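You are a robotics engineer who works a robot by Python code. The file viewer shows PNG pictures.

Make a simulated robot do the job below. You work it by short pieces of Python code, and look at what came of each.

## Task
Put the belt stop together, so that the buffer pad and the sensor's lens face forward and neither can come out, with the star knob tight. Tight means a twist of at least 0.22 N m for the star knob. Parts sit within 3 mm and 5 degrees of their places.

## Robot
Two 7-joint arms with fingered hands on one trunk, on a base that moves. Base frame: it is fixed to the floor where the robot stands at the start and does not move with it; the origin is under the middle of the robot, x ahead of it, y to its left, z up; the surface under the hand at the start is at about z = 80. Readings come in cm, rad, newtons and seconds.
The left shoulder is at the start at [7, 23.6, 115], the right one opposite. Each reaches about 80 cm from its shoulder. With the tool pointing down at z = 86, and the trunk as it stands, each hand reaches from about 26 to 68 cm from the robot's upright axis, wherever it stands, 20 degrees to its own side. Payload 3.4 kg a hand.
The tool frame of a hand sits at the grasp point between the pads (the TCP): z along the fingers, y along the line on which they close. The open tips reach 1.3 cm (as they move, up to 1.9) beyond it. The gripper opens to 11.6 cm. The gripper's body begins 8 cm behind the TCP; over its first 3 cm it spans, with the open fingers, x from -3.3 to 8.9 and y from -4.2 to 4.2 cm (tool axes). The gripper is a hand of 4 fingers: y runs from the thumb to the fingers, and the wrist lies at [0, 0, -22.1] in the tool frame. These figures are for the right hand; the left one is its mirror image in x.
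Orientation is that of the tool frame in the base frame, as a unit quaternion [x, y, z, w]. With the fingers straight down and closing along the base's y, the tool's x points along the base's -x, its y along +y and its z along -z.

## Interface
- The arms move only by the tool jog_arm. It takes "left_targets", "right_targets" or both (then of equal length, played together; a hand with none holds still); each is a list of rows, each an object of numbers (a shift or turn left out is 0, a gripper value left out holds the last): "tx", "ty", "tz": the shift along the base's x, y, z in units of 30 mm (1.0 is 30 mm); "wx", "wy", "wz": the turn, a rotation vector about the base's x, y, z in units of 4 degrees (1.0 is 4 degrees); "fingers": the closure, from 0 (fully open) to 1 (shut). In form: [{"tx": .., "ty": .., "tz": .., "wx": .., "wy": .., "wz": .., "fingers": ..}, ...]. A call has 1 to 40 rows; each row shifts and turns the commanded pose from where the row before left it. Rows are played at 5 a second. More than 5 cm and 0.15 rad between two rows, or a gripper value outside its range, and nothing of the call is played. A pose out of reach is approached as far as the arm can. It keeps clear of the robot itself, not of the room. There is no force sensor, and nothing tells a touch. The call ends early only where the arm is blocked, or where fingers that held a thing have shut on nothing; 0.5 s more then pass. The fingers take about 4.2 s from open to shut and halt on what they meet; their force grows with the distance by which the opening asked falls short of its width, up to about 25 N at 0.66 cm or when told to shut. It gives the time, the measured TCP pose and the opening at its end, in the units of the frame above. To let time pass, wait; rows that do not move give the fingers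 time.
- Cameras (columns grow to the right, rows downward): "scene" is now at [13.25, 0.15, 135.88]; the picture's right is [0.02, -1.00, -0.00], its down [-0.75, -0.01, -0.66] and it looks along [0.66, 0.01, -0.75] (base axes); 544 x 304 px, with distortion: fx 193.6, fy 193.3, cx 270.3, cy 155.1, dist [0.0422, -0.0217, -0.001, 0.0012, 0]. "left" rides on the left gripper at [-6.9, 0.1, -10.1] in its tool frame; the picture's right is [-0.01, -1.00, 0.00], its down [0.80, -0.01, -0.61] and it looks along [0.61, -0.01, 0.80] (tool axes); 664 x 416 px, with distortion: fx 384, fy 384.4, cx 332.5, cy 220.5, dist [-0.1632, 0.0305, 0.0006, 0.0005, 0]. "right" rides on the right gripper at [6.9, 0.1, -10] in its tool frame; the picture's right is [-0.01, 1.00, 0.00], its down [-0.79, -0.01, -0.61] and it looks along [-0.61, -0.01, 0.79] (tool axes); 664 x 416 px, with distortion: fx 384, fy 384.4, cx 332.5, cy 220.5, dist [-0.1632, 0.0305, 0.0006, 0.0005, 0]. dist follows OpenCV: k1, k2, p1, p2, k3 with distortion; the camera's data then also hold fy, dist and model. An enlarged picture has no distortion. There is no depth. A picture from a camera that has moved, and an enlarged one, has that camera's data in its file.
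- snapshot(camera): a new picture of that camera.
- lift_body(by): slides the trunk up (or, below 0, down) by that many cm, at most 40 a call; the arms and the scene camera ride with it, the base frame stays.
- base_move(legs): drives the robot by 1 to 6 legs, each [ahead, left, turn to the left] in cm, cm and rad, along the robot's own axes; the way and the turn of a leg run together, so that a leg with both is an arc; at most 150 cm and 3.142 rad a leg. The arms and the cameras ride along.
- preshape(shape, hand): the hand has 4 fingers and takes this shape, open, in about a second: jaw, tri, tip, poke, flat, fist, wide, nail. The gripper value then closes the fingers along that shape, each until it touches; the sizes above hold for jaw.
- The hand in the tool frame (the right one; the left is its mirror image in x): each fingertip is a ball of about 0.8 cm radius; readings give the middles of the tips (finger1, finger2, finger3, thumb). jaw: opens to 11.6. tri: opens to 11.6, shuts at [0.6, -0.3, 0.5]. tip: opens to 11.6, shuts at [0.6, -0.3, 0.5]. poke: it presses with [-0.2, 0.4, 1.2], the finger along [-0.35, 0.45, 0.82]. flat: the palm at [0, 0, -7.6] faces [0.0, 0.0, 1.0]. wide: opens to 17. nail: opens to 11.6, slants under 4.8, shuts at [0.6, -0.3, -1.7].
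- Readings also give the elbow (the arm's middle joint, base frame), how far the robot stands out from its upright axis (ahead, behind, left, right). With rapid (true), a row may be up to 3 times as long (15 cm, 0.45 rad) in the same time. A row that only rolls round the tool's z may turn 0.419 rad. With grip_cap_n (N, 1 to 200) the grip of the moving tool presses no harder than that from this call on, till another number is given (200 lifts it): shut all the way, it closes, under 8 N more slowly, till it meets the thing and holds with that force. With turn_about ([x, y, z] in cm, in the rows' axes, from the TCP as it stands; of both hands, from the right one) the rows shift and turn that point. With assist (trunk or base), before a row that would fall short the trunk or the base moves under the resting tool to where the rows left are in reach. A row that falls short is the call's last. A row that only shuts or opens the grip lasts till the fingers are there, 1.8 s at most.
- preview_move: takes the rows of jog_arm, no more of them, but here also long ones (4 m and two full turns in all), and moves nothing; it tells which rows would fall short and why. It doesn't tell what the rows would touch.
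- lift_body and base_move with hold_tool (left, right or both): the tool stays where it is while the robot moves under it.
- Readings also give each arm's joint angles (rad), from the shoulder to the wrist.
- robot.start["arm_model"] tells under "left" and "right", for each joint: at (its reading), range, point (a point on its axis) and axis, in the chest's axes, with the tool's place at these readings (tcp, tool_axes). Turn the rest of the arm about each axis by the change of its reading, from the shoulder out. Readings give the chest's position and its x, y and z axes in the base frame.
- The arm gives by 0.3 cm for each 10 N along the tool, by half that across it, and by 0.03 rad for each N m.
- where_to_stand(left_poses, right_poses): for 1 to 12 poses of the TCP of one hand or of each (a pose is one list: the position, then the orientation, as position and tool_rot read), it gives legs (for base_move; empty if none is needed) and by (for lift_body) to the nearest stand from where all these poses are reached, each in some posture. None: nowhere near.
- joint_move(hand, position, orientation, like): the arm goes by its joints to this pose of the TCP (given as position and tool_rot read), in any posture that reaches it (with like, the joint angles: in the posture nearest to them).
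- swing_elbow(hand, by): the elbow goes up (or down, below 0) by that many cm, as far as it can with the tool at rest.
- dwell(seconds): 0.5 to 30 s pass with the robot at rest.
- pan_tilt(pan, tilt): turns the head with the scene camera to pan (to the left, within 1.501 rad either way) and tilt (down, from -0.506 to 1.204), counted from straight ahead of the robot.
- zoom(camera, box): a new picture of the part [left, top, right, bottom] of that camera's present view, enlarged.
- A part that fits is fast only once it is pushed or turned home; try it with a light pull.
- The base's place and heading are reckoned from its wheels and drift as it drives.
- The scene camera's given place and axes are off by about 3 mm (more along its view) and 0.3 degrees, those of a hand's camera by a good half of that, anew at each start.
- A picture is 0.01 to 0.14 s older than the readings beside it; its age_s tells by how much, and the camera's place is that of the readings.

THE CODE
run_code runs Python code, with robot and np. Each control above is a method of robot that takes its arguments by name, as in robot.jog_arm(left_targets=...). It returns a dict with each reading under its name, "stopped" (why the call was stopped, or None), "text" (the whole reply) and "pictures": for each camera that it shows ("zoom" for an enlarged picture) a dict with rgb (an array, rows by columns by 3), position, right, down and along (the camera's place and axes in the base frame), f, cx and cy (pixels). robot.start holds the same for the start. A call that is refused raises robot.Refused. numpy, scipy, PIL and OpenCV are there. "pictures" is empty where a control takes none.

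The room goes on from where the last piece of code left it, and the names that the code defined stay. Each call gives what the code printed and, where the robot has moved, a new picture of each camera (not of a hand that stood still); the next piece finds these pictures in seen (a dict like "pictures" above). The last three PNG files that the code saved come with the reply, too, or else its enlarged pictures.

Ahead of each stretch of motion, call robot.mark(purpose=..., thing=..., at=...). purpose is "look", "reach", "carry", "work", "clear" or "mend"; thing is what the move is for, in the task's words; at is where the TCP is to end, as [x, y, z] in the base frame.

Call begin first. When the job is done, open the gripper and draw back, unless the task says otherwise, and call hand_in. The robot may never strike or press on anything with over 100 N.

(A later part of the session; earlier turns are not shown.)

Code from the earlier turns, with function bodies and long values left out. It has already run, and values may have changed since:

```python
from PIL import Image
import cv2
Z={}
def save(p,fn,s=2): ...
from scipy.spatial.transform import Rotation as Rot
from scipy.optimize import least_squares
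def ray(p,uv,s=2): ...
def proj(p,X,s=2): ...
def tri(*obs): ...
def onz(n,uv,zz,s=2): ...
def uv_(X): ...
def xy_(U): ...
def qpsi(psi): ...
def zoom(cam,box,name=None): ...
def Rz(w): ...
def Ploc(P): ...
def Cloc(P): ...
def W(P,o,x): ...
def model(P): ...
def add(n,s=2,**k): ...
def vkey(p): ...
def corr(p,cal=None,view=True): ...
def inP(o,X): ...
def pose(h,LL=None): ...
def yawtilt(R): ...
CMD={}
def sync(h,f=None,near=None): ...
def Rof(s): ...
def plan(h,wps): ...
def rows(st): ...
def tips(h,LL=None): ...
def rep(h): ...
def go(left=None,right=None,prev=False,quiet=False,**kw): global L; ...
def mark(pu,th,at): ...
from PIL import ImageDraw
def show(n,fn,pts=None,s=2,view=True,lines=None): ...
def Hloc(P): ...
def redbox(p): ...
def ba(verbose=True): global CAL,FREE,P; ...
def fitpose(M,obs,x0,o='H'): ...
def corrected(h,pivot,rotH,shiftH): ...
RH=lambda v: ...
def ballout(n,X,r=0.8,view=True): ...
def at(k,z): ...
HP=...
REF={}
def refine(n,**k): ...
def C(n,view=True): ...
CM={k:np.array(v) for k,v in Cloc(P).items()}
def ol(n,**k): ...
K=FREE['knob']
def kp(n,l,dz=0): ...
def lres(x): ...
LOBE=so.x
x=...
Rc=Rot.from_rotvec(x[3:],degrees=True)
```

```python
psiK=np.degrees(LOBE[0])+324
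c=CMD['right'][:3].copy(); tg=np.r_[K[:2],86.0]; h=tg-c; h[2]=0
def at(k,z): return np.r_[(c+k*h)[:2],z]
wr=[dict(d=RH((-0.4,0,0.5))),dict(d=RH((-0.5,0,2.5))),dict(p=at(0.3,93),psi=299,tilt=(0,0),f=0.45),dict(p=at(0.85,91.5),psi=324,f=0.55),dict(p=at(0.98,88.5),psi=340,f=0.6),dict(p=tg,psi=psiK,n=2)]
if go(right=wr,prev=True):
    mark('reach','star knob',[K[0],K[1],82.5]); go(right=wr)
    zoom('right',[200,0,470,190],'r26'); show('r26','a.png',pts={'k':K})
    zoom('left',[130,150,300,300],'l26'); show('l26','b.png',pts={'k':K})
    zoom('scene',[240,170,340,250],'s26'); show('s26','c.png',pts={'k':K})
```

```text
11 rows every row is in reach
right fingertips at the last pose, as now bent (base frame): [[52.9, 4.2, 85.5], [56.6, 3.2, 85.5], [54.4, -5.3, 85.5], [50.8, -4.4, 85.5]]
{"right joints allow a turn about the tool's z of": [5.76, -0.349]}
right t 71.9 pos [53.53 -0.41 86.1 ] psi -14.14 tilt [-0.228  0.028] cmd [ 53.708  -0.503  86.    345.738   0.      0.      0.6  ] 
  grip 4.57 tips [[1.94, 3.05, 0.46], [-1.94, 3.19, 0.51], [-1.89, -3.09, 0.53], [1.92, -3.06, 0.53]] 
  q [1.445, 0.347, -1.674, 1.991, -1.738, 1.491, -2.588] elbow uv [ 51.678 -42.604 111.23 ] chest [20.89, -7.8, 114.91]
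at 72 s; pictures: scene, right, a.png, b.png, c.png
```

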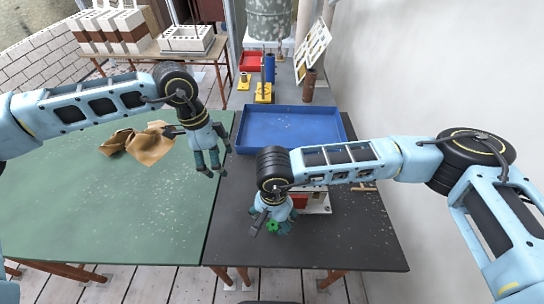

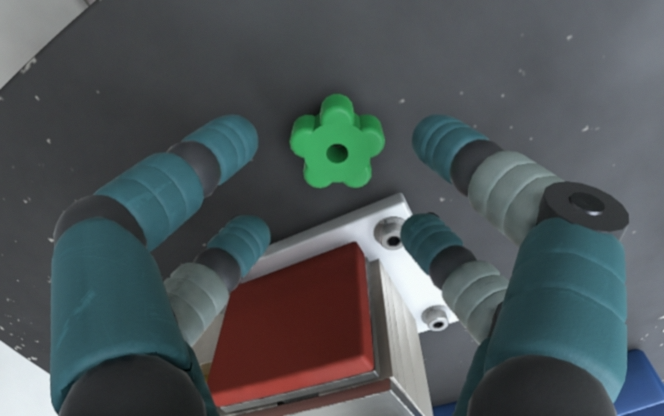

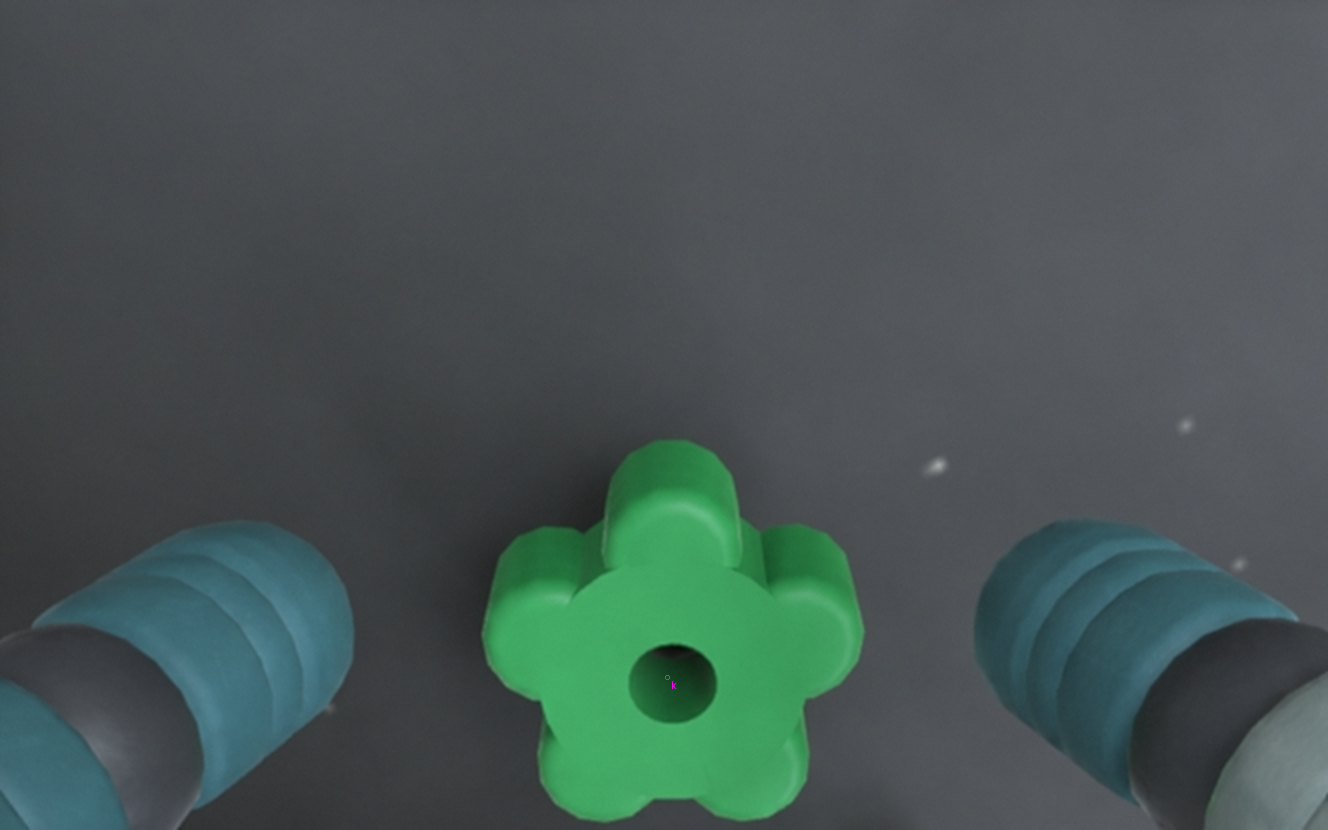

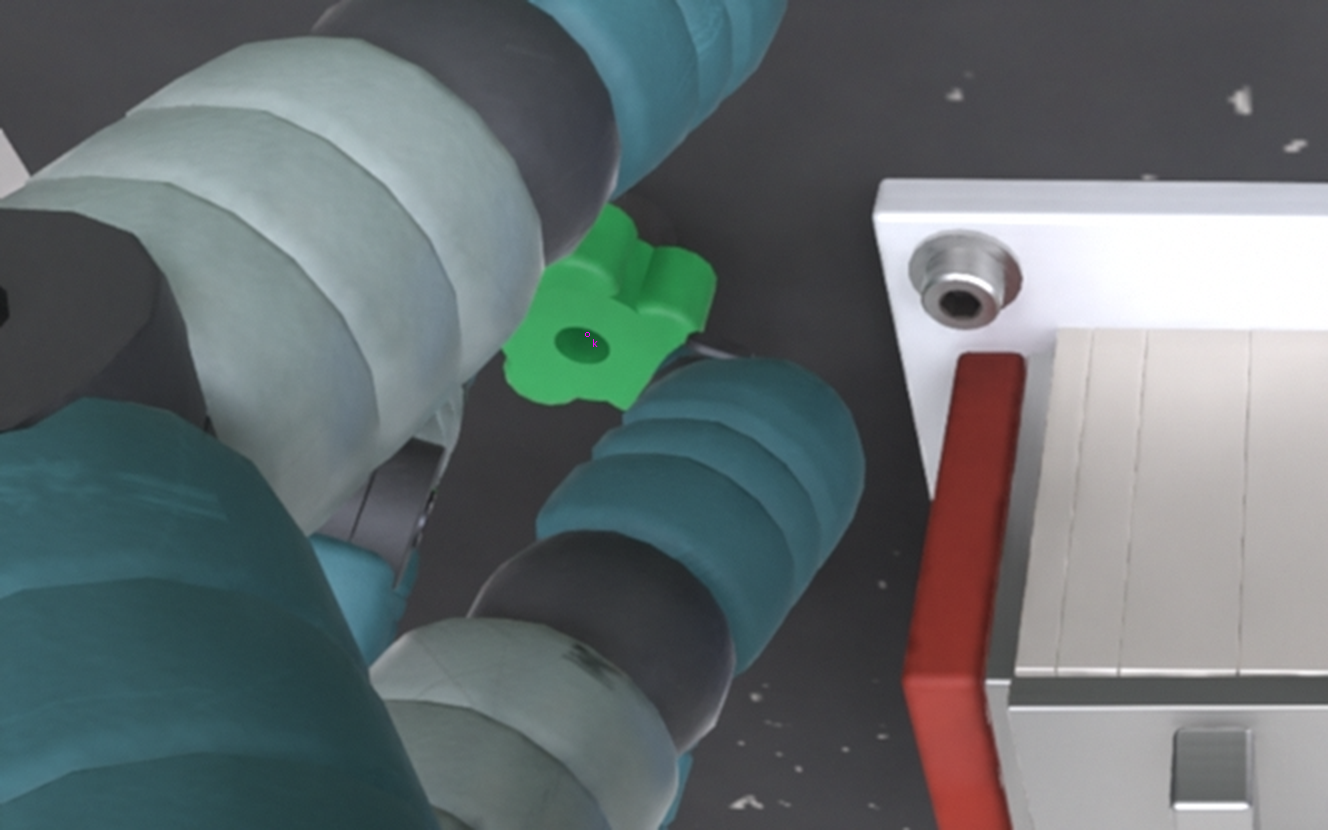

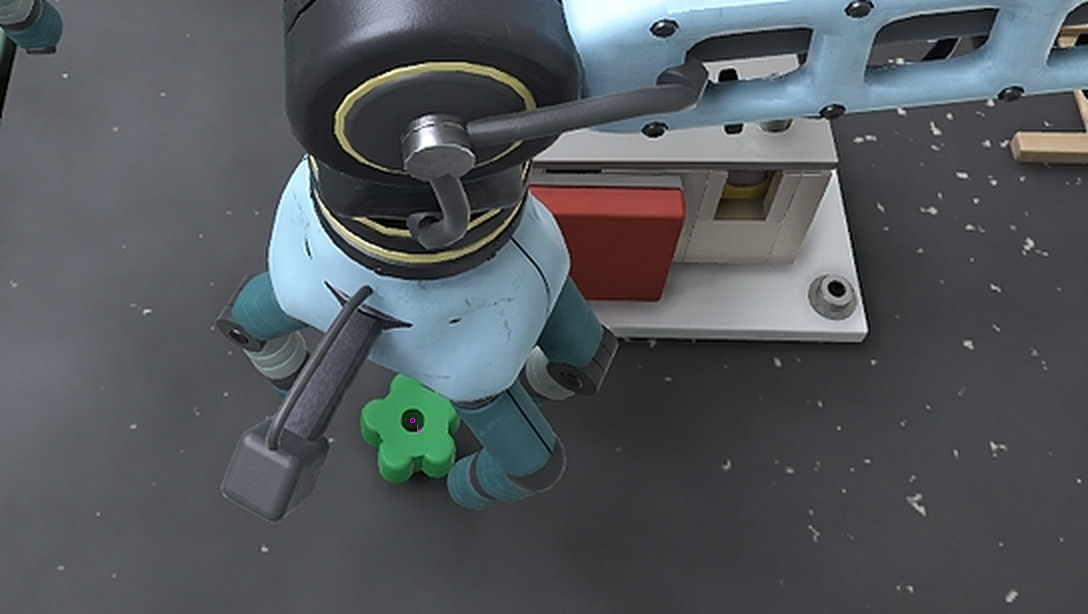

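```python
ms=[]
seenk=set()
for n,p in Z.items():
    if p['cam']=='right' and 'L' in p and vkey(p) not in seenk:
        seenk.add(vkey(p)); t,R=pose('right',p['L']); q=corr(p,view=False); ms.append(R.inv().apply([q['position']-t,q['right'],q['down'],q['along']]))
MT=np.mean(ms,0); print(len(ms),MT)
def toolcam(p):
    q=dict(p); q.update(position=MT[0],right=MT[1],down=MT[2],along=MT[3]); return q
for uv in [(241,632),(1088,629)]: print('ball',onz(toolcam(Z['r26']),uv,0.48))
for uv in [(1058,417),(994,661),(334,664),(264,423)]: print('ball',onz(toolcam(Z['r9']),uv,0.48))
def greenpts(p):
    im=cv2.GaussianBlur(p['rgb'],(3,3),0).astype(float); r,g,b=im[...,0],im[...,1],im[...,2]
    m=((g>1.22*b)&(g>1.35*r)&(g>35)).astype(np.uint8)
    m=cv2.morphologyEx(m,cv2.MORPH_OPEN,np.ones((3,3),np.uint8))
    cs,_=cv2.findContours(m,cv2.RETR_EXTERNAL,cv2.CHAIN_APPROX_NONE); c=max(cs,key=cv2.contourArea)[:,0]
    teal=((b>1.3*r)&(b>0.95*g)&(b>30)).astype(np.uint8); teal=cv2.dilate(cv2.morphologyEx(teal,cv2.MORPH_OPEN,np.ones((3,3),np.uint8)),np.ones((13,13),np.uint8))
    H,Wd=m.shape; ok=(teal[c[:,1],c[:,0]]==0)&(c[:,0]>2)&(c[:,1]>2)&(c[:,0]<Wd-3)&(c[:,1]<H-3)
    return c[ok].astype(float)
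def sdf2(xy,ph):
    a=ph+np.arange(5)*2*np.pi/5; c=LOBE[1]*np.c_[np.cos(a),np.sin(a)]
    return np.minimum(np.linalg.norm(xy[...,None,:]-c,axis=-1).min(-1)-LOBE[2],np.linalg.norm(xy,axis=-1)-1.3)
def fitknob(q,c0,down,fn=None,sig=(.5,.5,.5)):
    pts=greenpts(q)[::2]
    D=q['along']+((pts[:,0]-q['cx'])/q['f'])[:,None]*q['right']+((pts[:,1]-q['cy'])/q['f'])[:,None]*q['down']
    dz=np.linspace(0.08,1.40,16)*down
    def res(x):
        t=(x[2]+dz[None]-q['position'][2])/D[:,2:3]
        xy=q['position'][:2]+t[...,None]*D[:,None,:2]-x[:2]
        return np.r_[sdf2(xy,x[3]).min(1)/0.03,(x[:3]-c0)/sig]
    so=min((least_squares(res,np.r_[c0,np.radians(a)],loss='soft_l1') for a in(0,18,36,54)),key=lambda s:s.cost)
    so=least_squares(res,so.x,loss='cauchy')
    x=so.x.copy(); ph=(np.degrees(x[3])+36)%72-36
    if fn:
        im=Image.fromarray(q['rgb']).resize((q['rgb'].shape[1]*2,q['rgb'].shape[0]*2),Image.LANCZOS); d=ImageDraw.Draw(im); t=np.linspace(0,2*np.pi,30)
        for a in x[3]+np.arange(5)*2*np.pi/5:
            tt=a+np.linspace(-1.8,1.8,15)
            d.line([tuple(u) for u in proj(q,x[:3]+np.c_[LOBE[1]*np.cos(a)+LOBE[2]*np.cos(tt),LOBE[1]*np.sin(a)+LOBE[2]*np.sin(tt),0*tt+0.08*down])],fill=(255,0,255))
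        d.line([tuple(u) for u in proj(q,x[:3]+0.43*np.c_[np.cos(t),np.sin(t),0*t])],fill=(255,0,255))
        for u in pts[::3]*2: d.point(tuple(u),fill=(255,255,0))
        im.save(fn)
    return x[:3],ph,float(np.median(np.abs(so.fun))*0.03),len(pts)
zoom('right',[230,60,440,260],'r26'); print(fitknob(toolcam(Z['r26']),np.array([0,0,3.4]),1,'a.png'))
```

```text
17 [[ 6.819 -0.021 -9.837]
 [-0.007  1.     0.   ]
 [-0.793 -0.006 -0.609]
 [-0.609 -0.004  0.793]]
ball [ 1.882 -3.087  0.48 ]
ball [1.862 3.128 0.48 ]
ball [1.843 4.605 0.48 ]
ball [-1.86   4.623  0.48 ]
ball [-1.849 -4.619  0.48 ]
ball [ 1.832 -4.657  0.48 ]
(array([-0.012,  0.111,  3.286]), np.float64(-0.165782406744178), 0.011773323006562642, 299)
at 72 s; pictures: a.png
```

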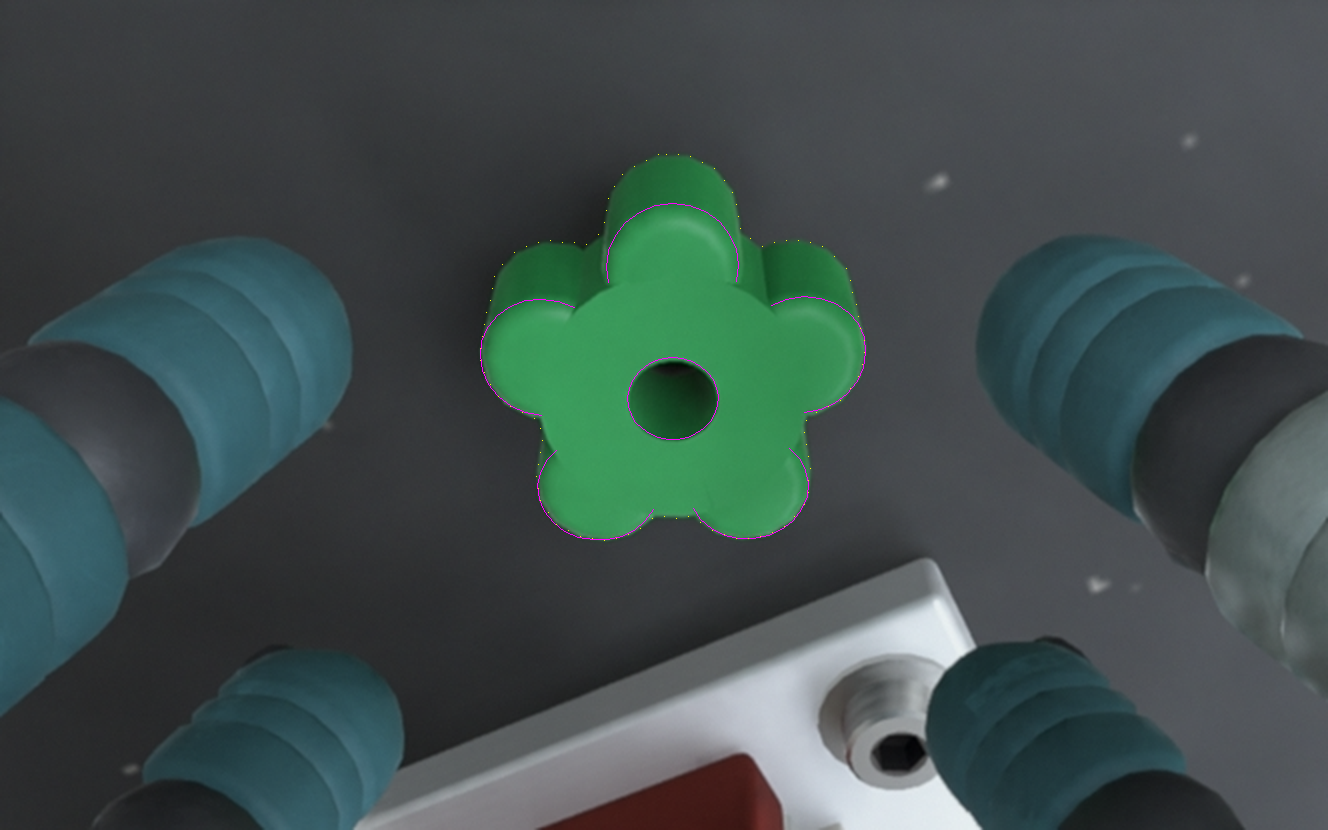

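```python
d=qpsi(psiK).apply([-0.06,0.1,3.6])
go(right=[dict(d=d*[1,1,.6],n=2),dict(d=d*[0,0,.4],n=2)])
def knob_in_hand(fn=None,c0=(0,0,-0.2)):
    p=zoom('right',[230,90,440,290],'rk'); r=fitknob(toolcam(p),np.array(c0,float),1,fn); print('  knob in tool',r[0],'phase %.1f res %.3f n %d'%r[1:]); return r
r=knob_in_hand()
if np.abs(r[0][:2]).max()<0.2:
    go(right=[dict(f=1.0),dict(n=2)],grip_cap_n=12)
    knob_in_hand('a.png')
    mark('carry','star knob',W(P,'H',(P['sa'],P['sb'],4.8)))
    go(right=[dict(d=(0,0,2),n=2)])
    knob_in_hand('b.png')
```

```text
{"right joints allow a turn about the tool's z of": [5.934, -0.349]}
right t 73.2 pos [53.78 -0.39 82.37] psi -14.25 tilt [-0.213  0.142] cmd [ 53.791  -0.421  82.4   345.738   0.      0.      0.6  ] 
  grip 4.58 tips [[1.94, 3.05, 0.46], [-1.94, 3.19, 0.51], [-1.89, -3.09, 0.53], [1.92, -3.06, 0.53]] 
  q [1.391, 0.335, -1.737, 1.946, -1.815, 1.431, -2.601] elbow uv [ 51.339 -42.425 109.72 ] chest [20.89, -7.8, 114.91]
  knob in tool [ 0.114 -0.057 -0.261] phase -0.1 res 0.013 n 370
{"right joints allow a turn about the tool's z of": [5.934, -0.349]}
right t 75.6 pos [53.77 -0.4  82.36] psi -14.25 tilt [-0.213  0.142] cmd [ 53.791  -0.421  82.4   345.738   0.      0.      1.   ] 
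  grip 0.73 tips [[1.92, 1.18, 0.38], [-1.86, 1.07, 0.26], [-1.84, -0.46, 0.06], [1.99, -1.13, 0.46]] 
  q [1.391, 0.335, -1.737, 1.948, -1.815, 1.431, -2.601] elbow uv [ 51.339 -42.425 109.72 ] chest [20.89, -7.8, 114.91]
  knob in tool [ 0.277 -0.284 -0.353] phase 11.6 res 0.012 n 116
{"right joints allow a turn about the tool's z of": [5.76, -0.349]}
right t 76.5 pos [53.67 -0.4  84.51] psi -14.25 tilt [-0.114  0.014] cmd [ 53.791  -0.421  84.4   345.738   0.      0.      1.   ] 
  grip 0.72 tips [[1.92, 1.18, 0.38], [-1.9, 1.01, 0.41], [-1.84, -0.46, 0.06], [1.99, -1.13, 0.46]] 
  q [1.422, 0.342, -1.702, 1.972, -1.773, 1.464, -2.595] elbow uv [ 51.519 -42.219 110.67 ] chest [20.88, -7.81, 114.91]
  knob in tool [ 0.248 -0.276 -0.3  ] phase 11.8 res 0.013 n 116
at 76 s; pictures: scene, right, a.png, b.png
```

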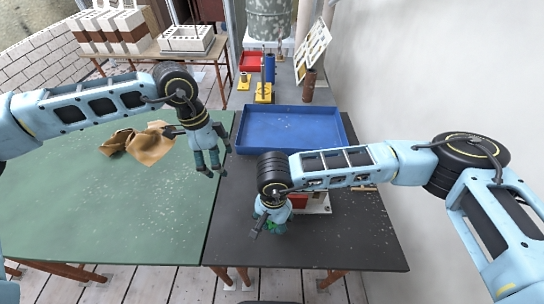

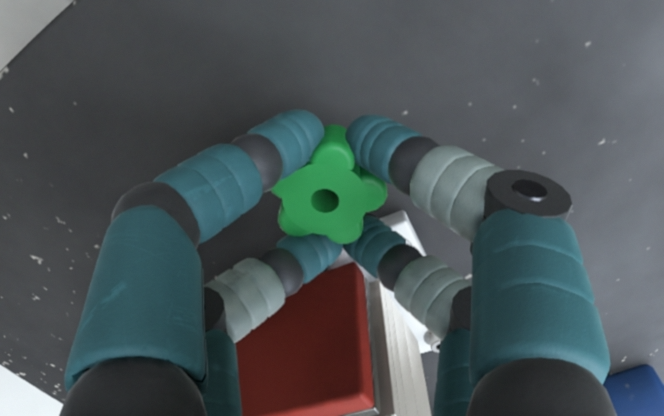

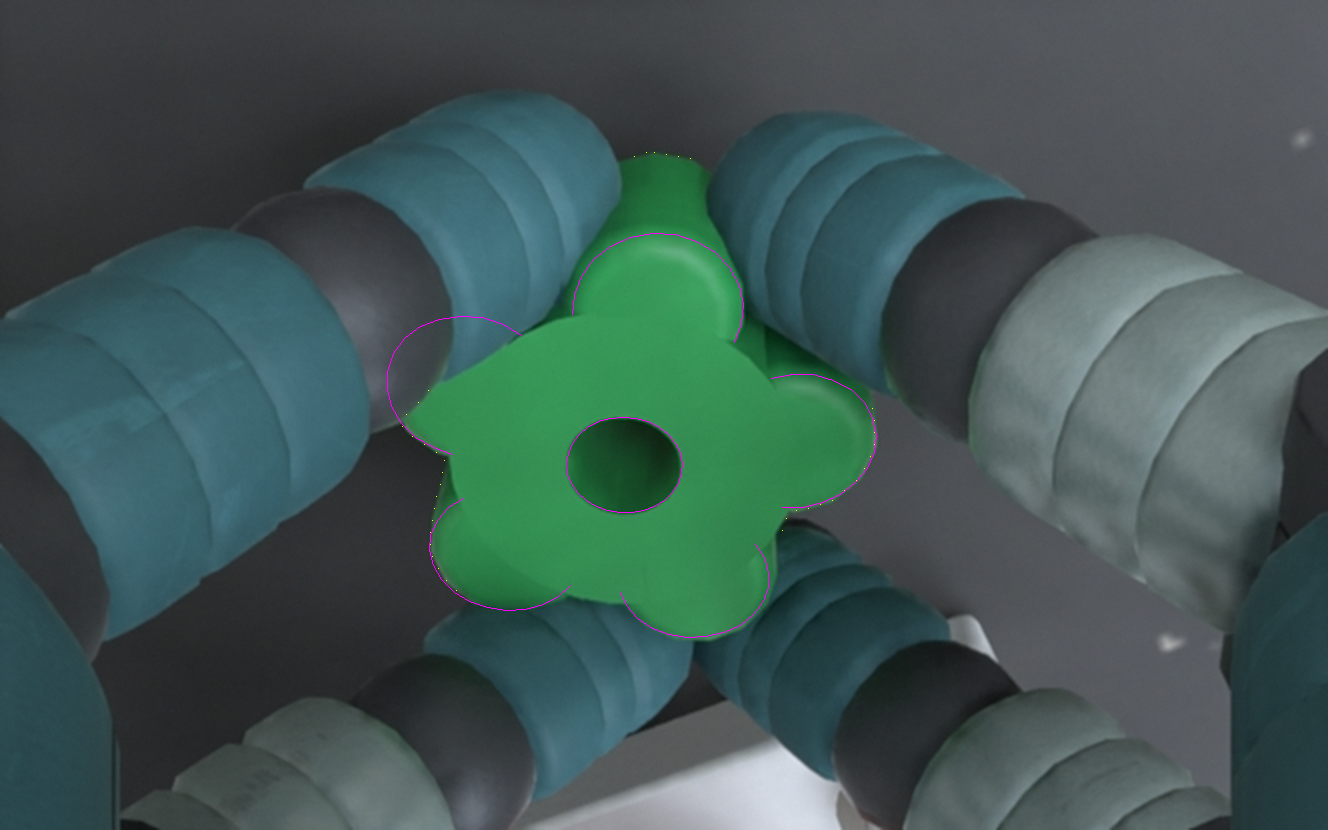

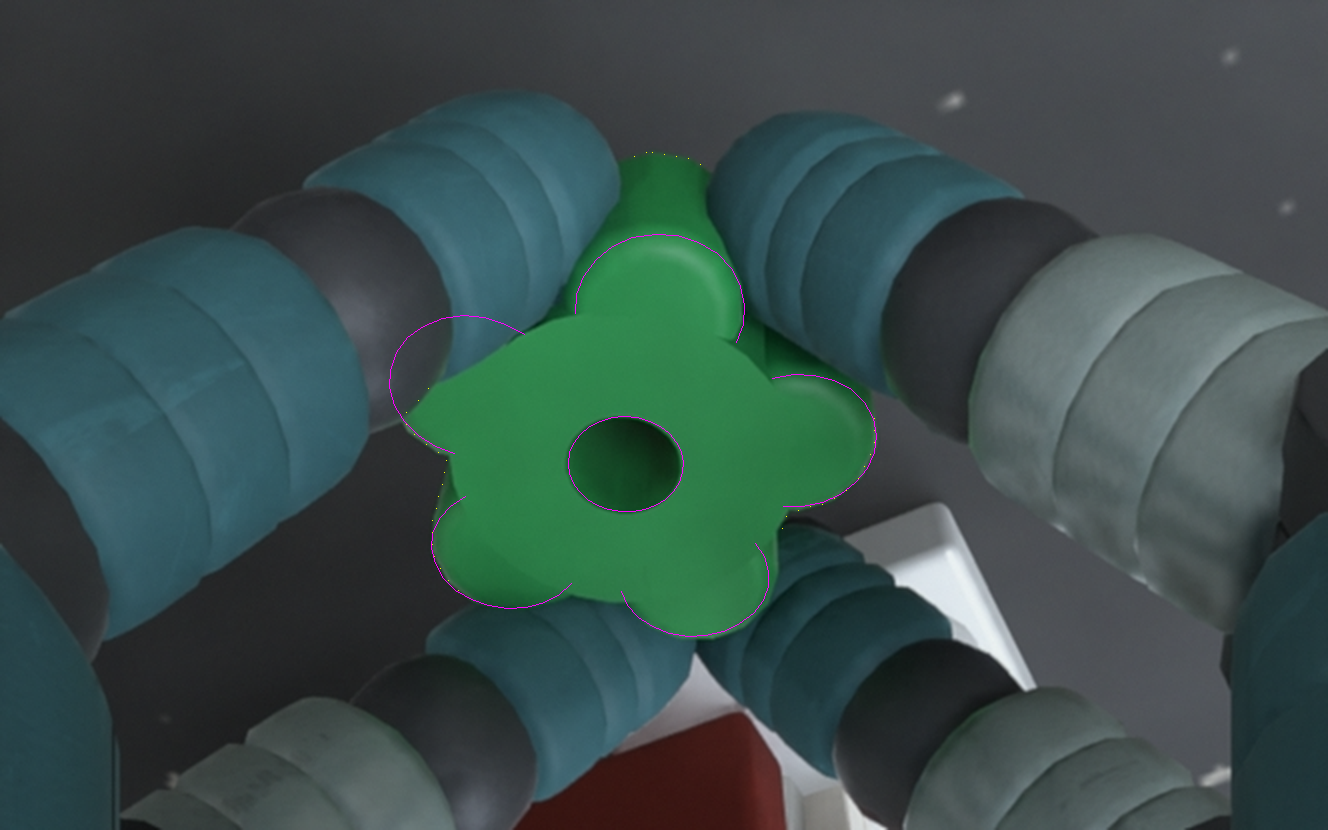

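```python
koff=np.array([0.2,-0.28,-0.24]); psi0=337.
ST=W(P,'H',(P['sa'],P['sb'],P['sh']))
tg=ST+[0,0,3.2]-qpsi(psi0).apply(koff); print(ST,tg)
c=CMD['right'][:3].copy(); h=tg-c; h[2]=0
def at(k,z): return np.r_[(c+k*h)[:2],z]
wr=[dict(p=at(0.03,91),v=2.4),dict(p=at(0.2,94),psi=344,v=2.2),dict(p=at(0.5,94.8),psi=341,v=2.2),dict(p=at(0.88,94.6),psi=psi0,v=2.2),dict(p=at(0.99,94.0)),dict(p=tg,n=2)]
if go(right=wr,prev=True):
    go(right=wr); knob_in_hand()
    zoom('right',[130,0,540,330],'r27'); show('r27','a.png',pts=HP)
    zoom('left',[265,250,385,400],'l27'); show('l27','b.png',pts=HP)
    zoom('scene',[262,155,340,213],'s27'); show('s27','c.png',pts=HP)
```

```text
[66.644 -5.525 90.312] [66.937 -5.345 93.272]
13 rows every row is in reach
right fingertips at the last pose, as now bent (base frame): [[65.6, -3.6, 92.9], [69.1, -5.2, 92.9], [68.5, -6.6, 93.2], [64.7, -5.6, 92.8]]
{"right joints allow a turn about the tool's z of": [5.934, 0.0]}
right t 79.6 pos [66.93 -5.37 93.41] psi -22.96 tilt [-0.27  -0.179] cmd [ 66.937  -5.345  93.272 337.      0.      0.      1.   ] 
  grip 0.81 tips [[1.92, 1.18, 0.38], [-1.89, 1.16, 0.43], [-1.98, -0.42, 0.08], [1.87, -1.11, 0.35]] 
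  q [1.56, 0.529, -1.543, 1.738, -1.58, 1.597, -2.883] elbow uv [ 50.33  -47.405 114.81 ] chest [20.82, -7.72, 115.1]
  knob in tool [ 0.194 -0.237 -0.243] phase 10.4 res 0.012 n 114
at 80 s; pictures: scene, right, a.png, b.png, c.png
```

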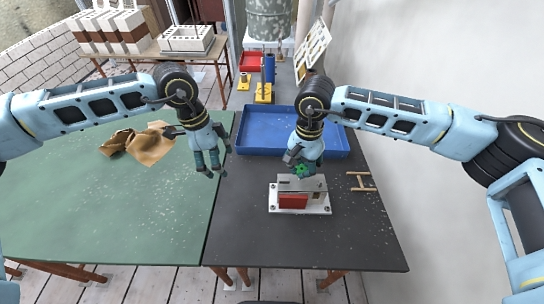

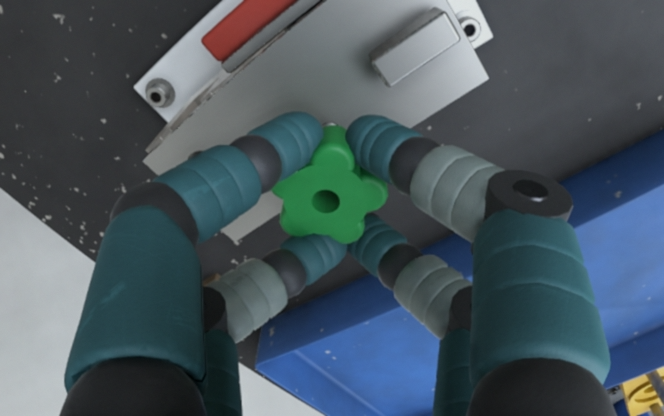

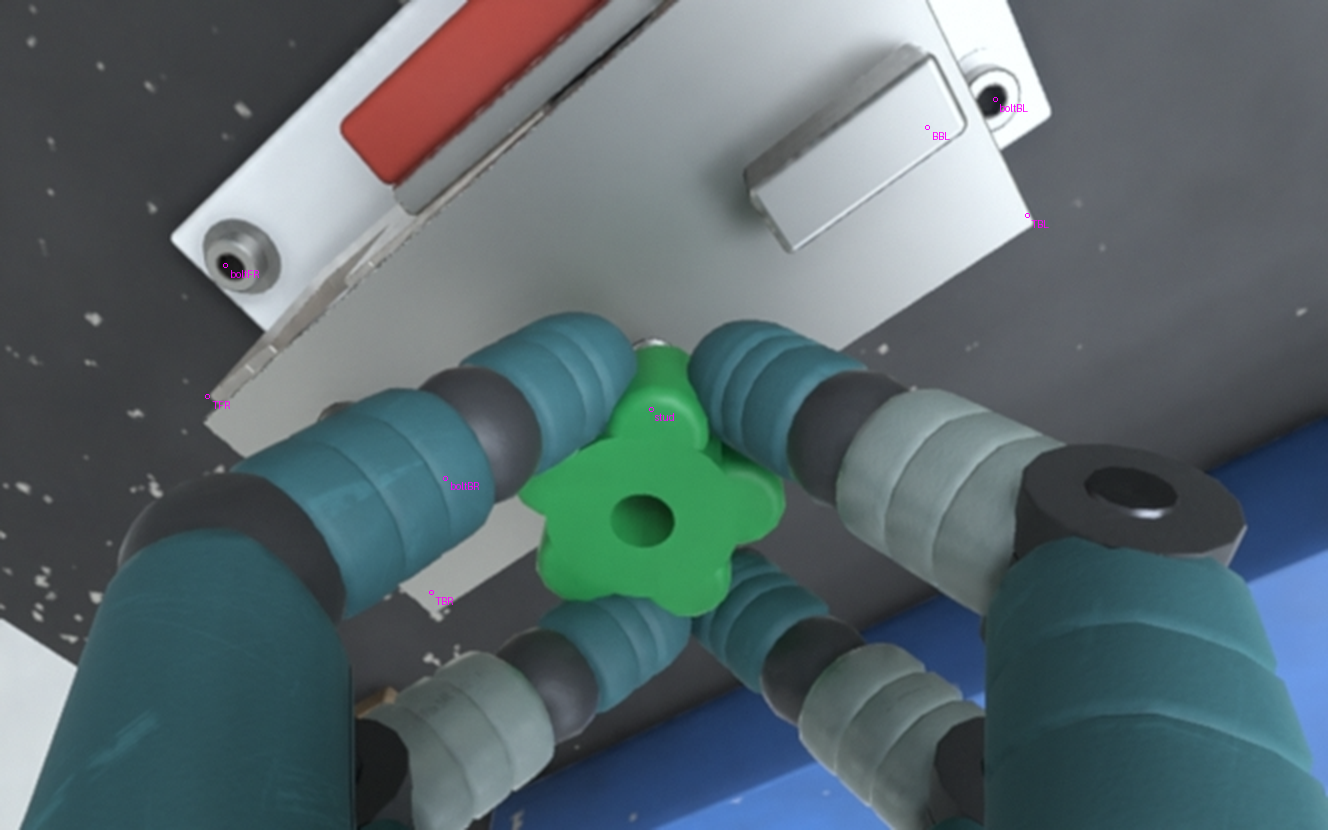

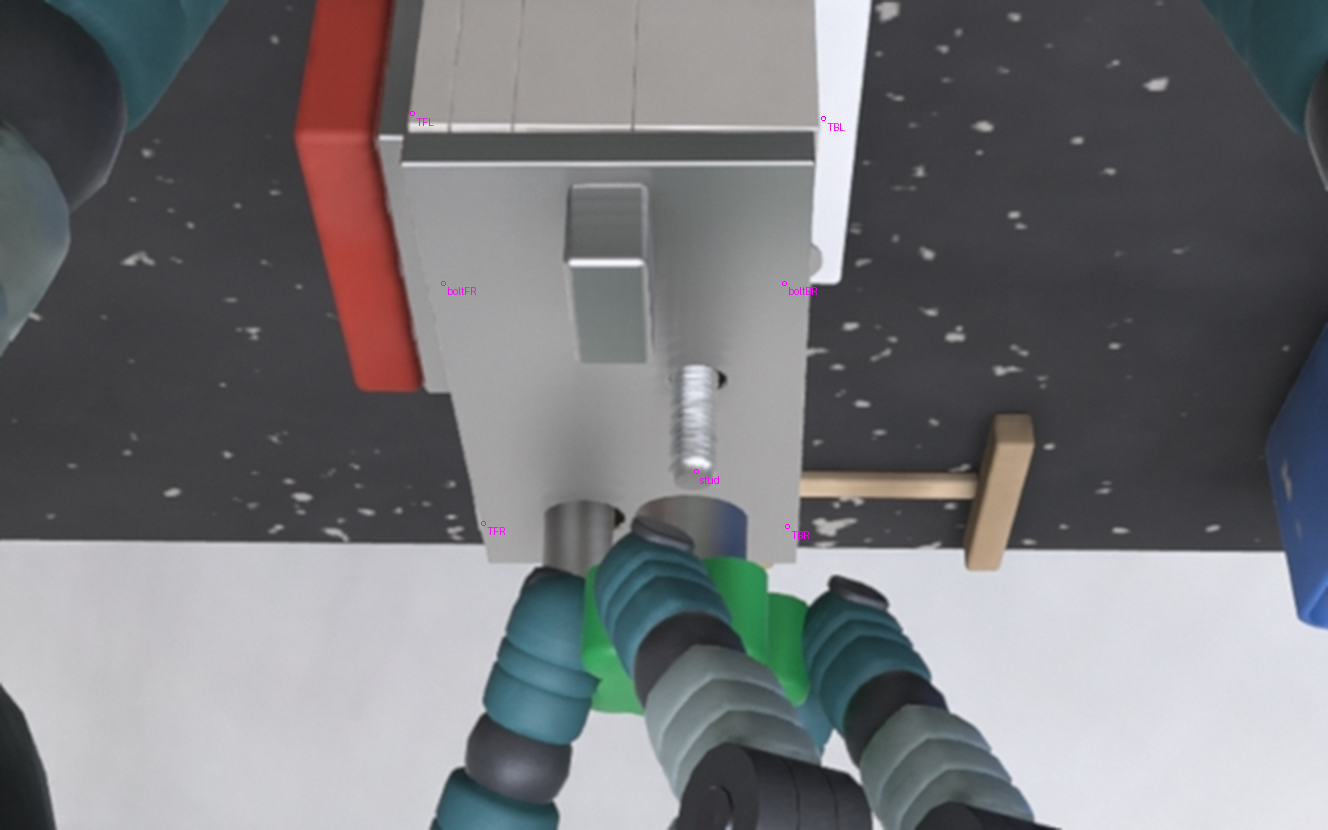

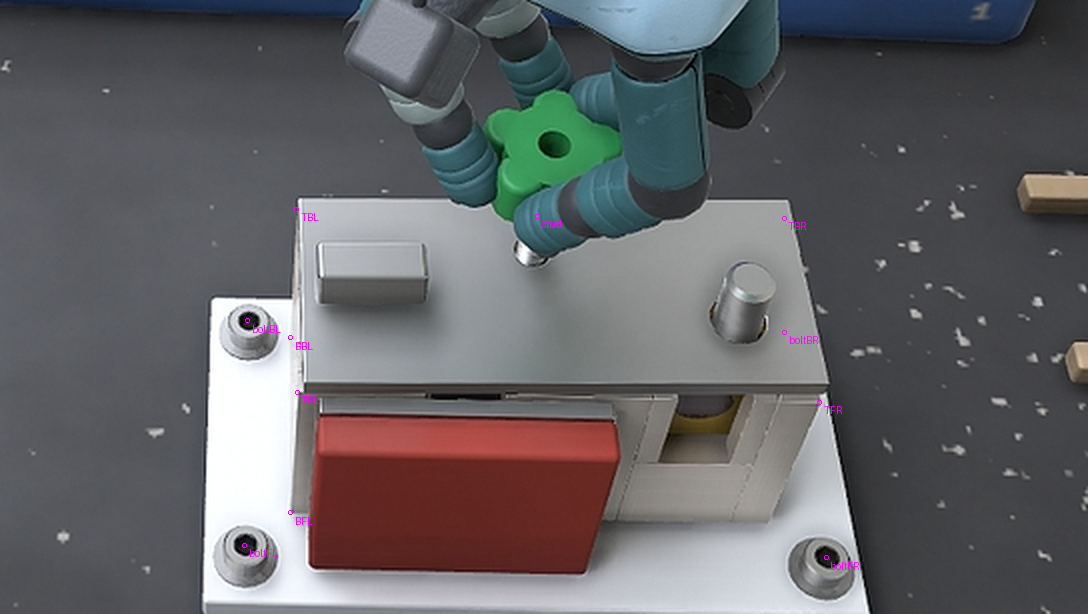

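```python
refine('l27',TFL=(410,123),TBL=(818,128),mL=(633,126),stud=(694,480))
refine('s27',boltBL=(248,320),boltFL=(244,544),boltFR=(826,557),BFL=(291,512),BFR=(770,521),TFR=(818,404))
x=fitpose(CM,ol('l27',covFL=(401,164),covFR=(815,163),covNL=(488,563),covNR=(797,562))+ol('s27',covFL=(303,381),covFR=(299,198),covNL=(829,382),covNR=(787,200)),[0,0,.5,0,0,1]); XC=x
Rc=Rot.from_rotvec(x[3:],degrees=True)
for k in('FL','FR','NL','NR'): FREE['c'+k]=W(P,'H',x[:3]+Rc.apply(CM['cov'+k]))
refine('r27',boltFR=(229,266),boltBL=(992,100),cFR=(1036,226),cNL=(204,423),cNR=(437,615))
X,e=tri((C('r27'),(643,520)),(C('s27'),(554,144))); print('top',inP('H',X),e,'stud',P['sa'],P['sb'],P['sh'])
zt=inP('H',X)[2]
for dz in(2.55,2.6,2.65):
    print(dz,[inP('H',onz(C('l27'),uv,P['Hz']+zt-dz)) for uv in[(692,495),(746,516),(637,516)]])
zoom('left',[305,325,355,385],'l27b'); show('l27b','a.png')
```

```text
l27 max res px 1.7988593022379291 [ 0.165  1.251 -0.43   0.703 -0.011  0.008]
s27 max res px 2.3317392376413864 [ 0.03  -0.164  0.243 -0.01   0.263  0.2  ]
fit [ 0.232 -0.157  0.587  0.195  0.238  1.229] sd [0.02  0.021 0.023 0.094 0.218 0.094] 
 res [ 0.1  0.5  0.2 -0.1  2.4  0.  -0.3  0.4 -0.3  0.3 -1.3  0.5 -0.3  0.9  0.9  0.3]
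r27 max res px 2.637728626812305 [-0.834  0.062  1.219  0.077 -0.452 -0.013]
top [4.015 7.471 5.828] 0.04 stud 4.191042350269678 7.469232918136554 2.3974575445278172
2.55 [array([4.177, 8.832, 3.278]), array([5.023, 8.106, 3.278]), array([3.319, 8.061, 3.278])]
2.6 [array([4.177, 8.723, 3.228]), array([5.026, 7.994, 3.228]), array([3.316, 7.949, 3.228])]
2.65 [array([4.177, 8.614, 3.178]), array([5.028, 7.883, 3.178]), array([3.312, 7.838, 3.178])]
at 80 s; pictures: a.png
```

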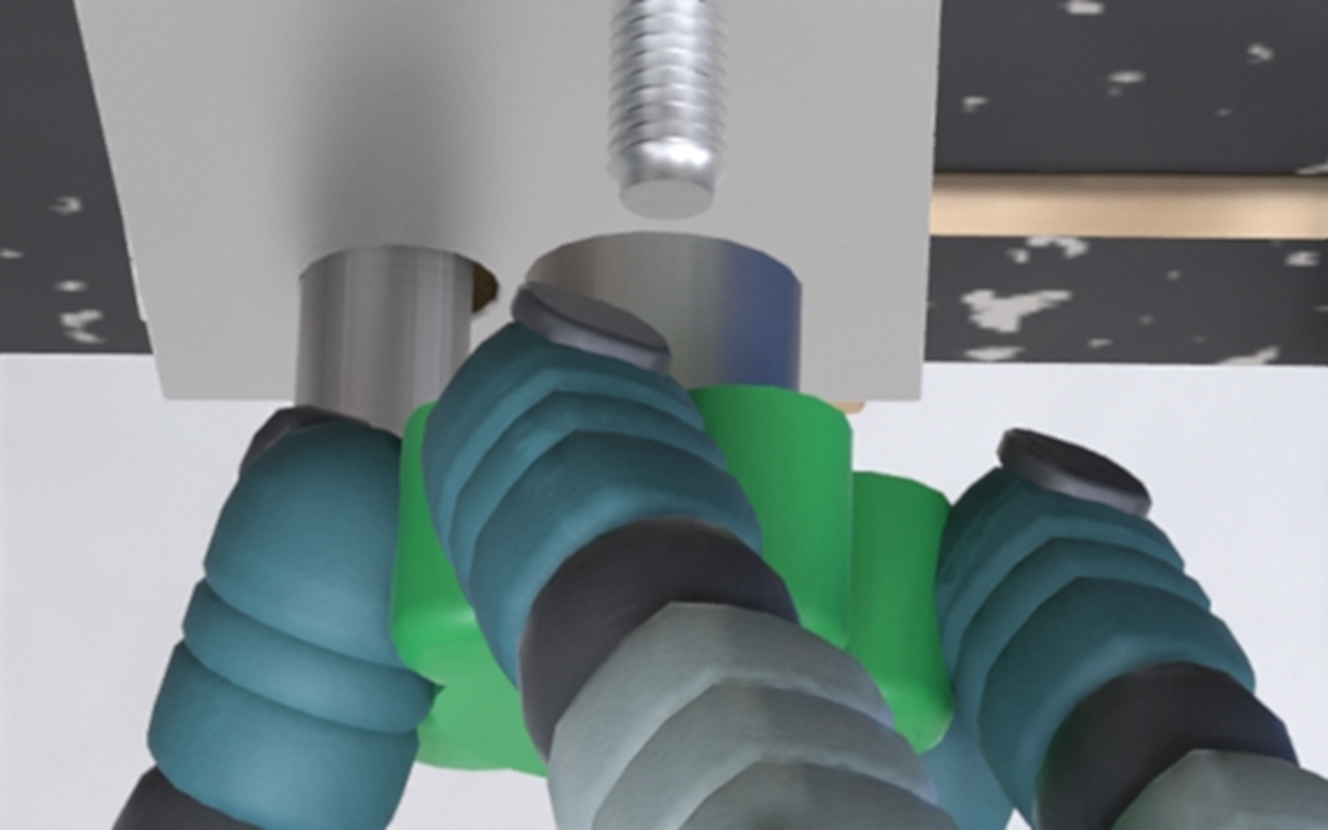

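```python
go(right=[dict(d=RH((0.03,0.03,-0.5)),n=2),dict(d=(0,0,-0.55),n=3)])
knob_in_hand('b.png')
zoom('left',[300,305,360,375],'l28'); show('l28','a.png')
zoom('scene',[275,155,330,200],'s28'); show('s28','c.png')
```

```text
{"right joints allow a turn about the tool's z of": [5.934, 0.0]}
right t 81.3 pos [66.92 -5.38 92.24] psi -22.96 tilt [-0.27  -0.179] cmd [ 66.96   -5.31   92.222 337.      0.      0.      1.   ] 
  grip 0.75 tips [[1.92, 1.18, 0.38], [-1.98, 1.0, 0.44], [-1.98, -0.42, 0.08], [1.91, -1.11, 0.48]] 
  q [1.545, 0.525, -1.555, 1.735, -1.597, 1.58, -2.885] elbow uv [ 50.323 -47.116 114.38 ] chest [20.82, -7.73, 115.1]
  knob in tool [ 0.198 -0.243 -0.243] phase 10.4 res 0.012 n 114
at 81 s; pictures: scene, right, b.png, a.png, c.png
```

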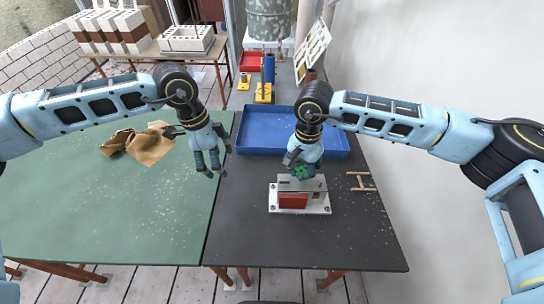

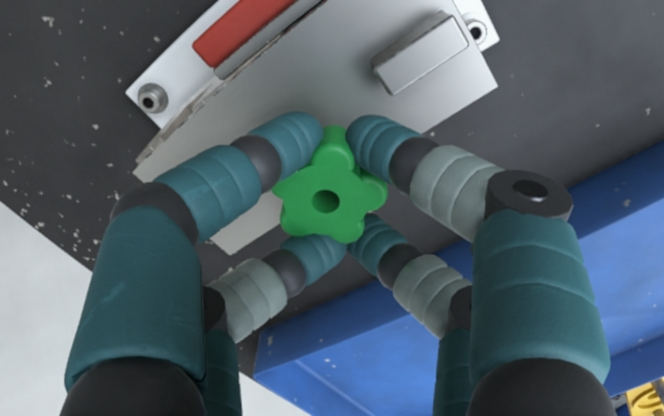

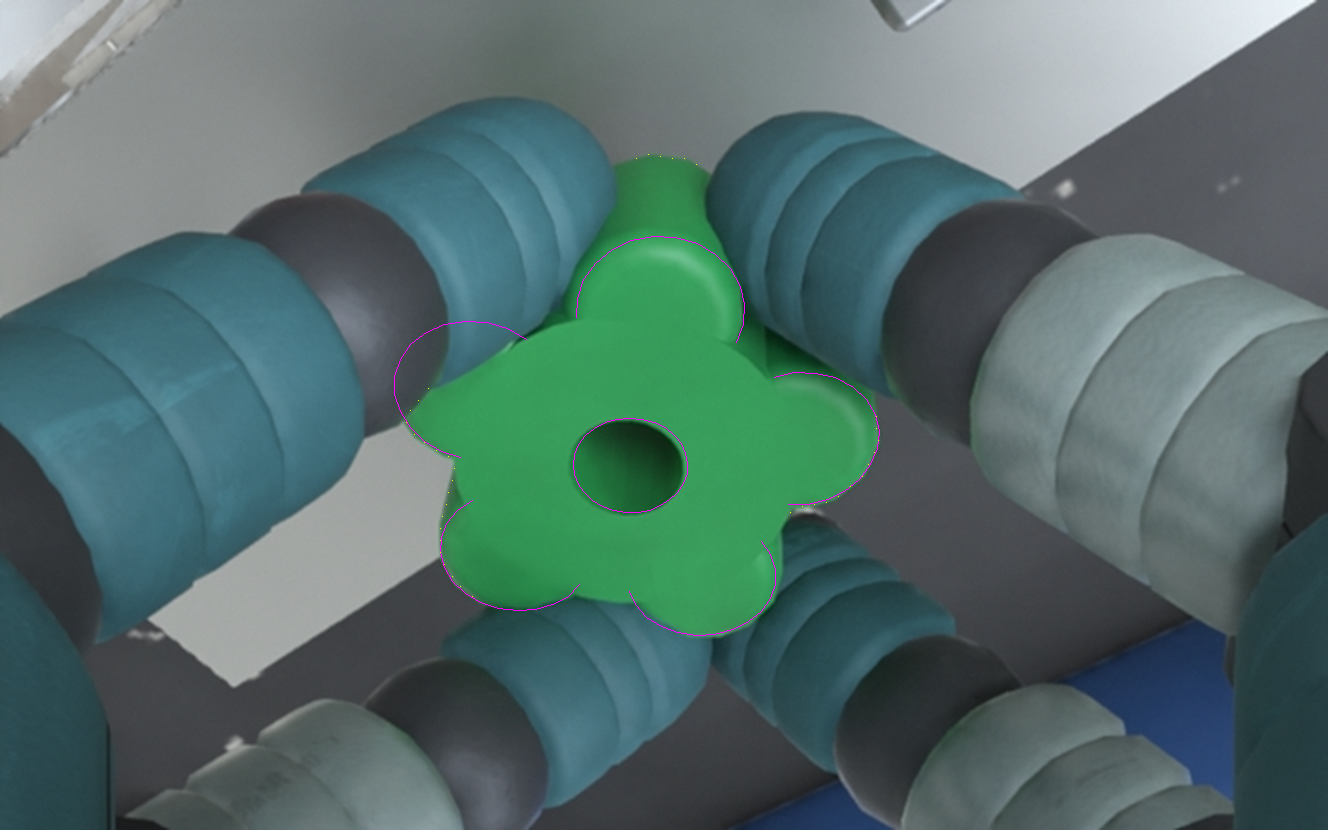

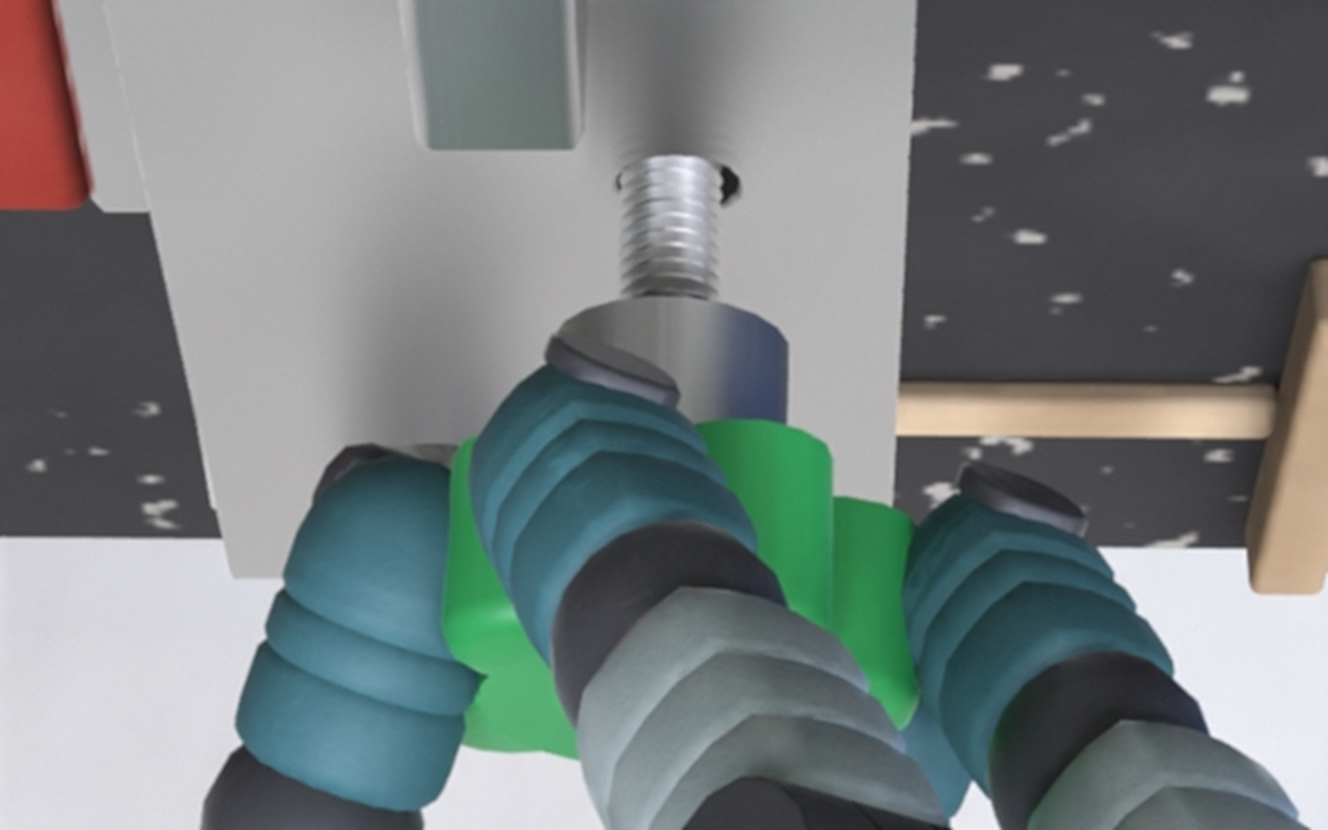

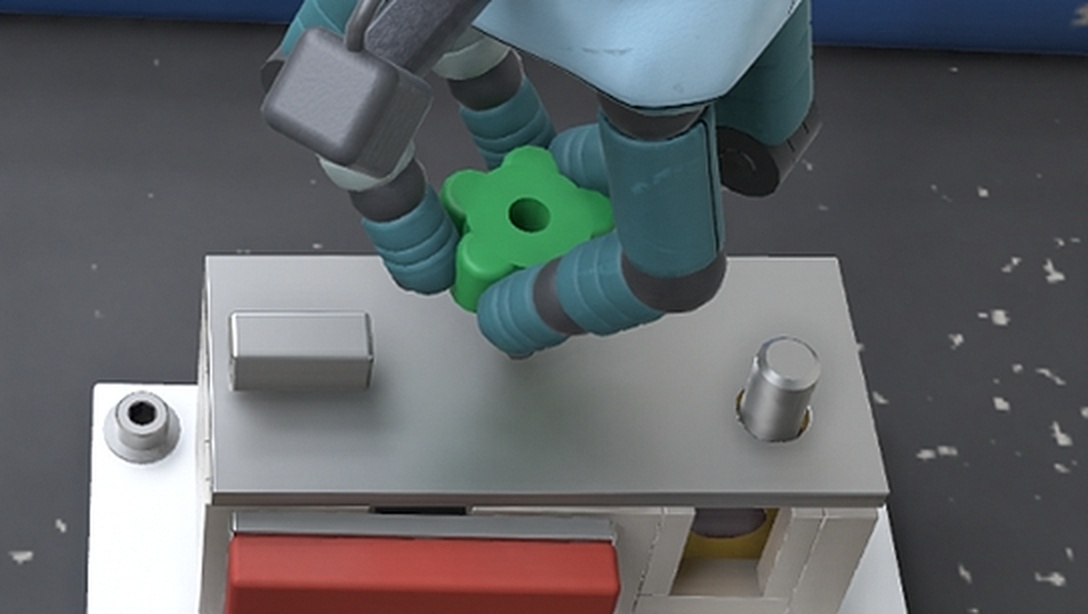

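```python
def lcam(p):
    q=dict(p); r=REF['l27']
    for a in('position','right','down','along'): q[a]=r[a]
    return q
def hubz(p,uv,r=0.87):
    c,d=ray(lcam(p),uv); c=inP('H',c); d=d@Rz(P['Hw']); t=(P['sb']+r-c[1])/d[1]; return c+t*d
print(hubz(Z['l27b'],(662,231)),hubz(Z['l28'],(670,297)),hubz(Z['l28'],(678,155),0.45))
go(right=[dict(d=(0,0,-0.5),n=2)])
knob_in_hand()
zoom('left',[300,305,360,375],'l29'); show('l29','a.png')
```

```text
[4.16  8.339 3.05 ] [4.205 8.339 1.992] [4.252 7.919 0.603]
{"right joints allow a turn about the tool's z of": [5.934, 0.0]}
right t 82.3 pos [66.86 -5.33 91.9 ] psi -22.96 tilt [-0.27  -0.179] cmd [ 66.96   -5.31   91.722 337.      0.      0.      1.   ] 
  grip 0.75 tips [[1.92, 1.18, 0.38], [-1.89, 1.13, 0.36], [-1.98, -0.42, 0.08], [1.91, -1.11, 0.48]] 
  q [1.538, 0.524, -1.56, 1.731, -1.604, 1.573, -2.885] elbow uv [ 50.085 -47.216 114.64 ] chest [20.82, -7.75, 115.1]
  knob in tool [ 0.206 -0.241 -0.258] phase 10.2 res 0.013 n 115
at 82 s; pictures: scene, right, a.png
```

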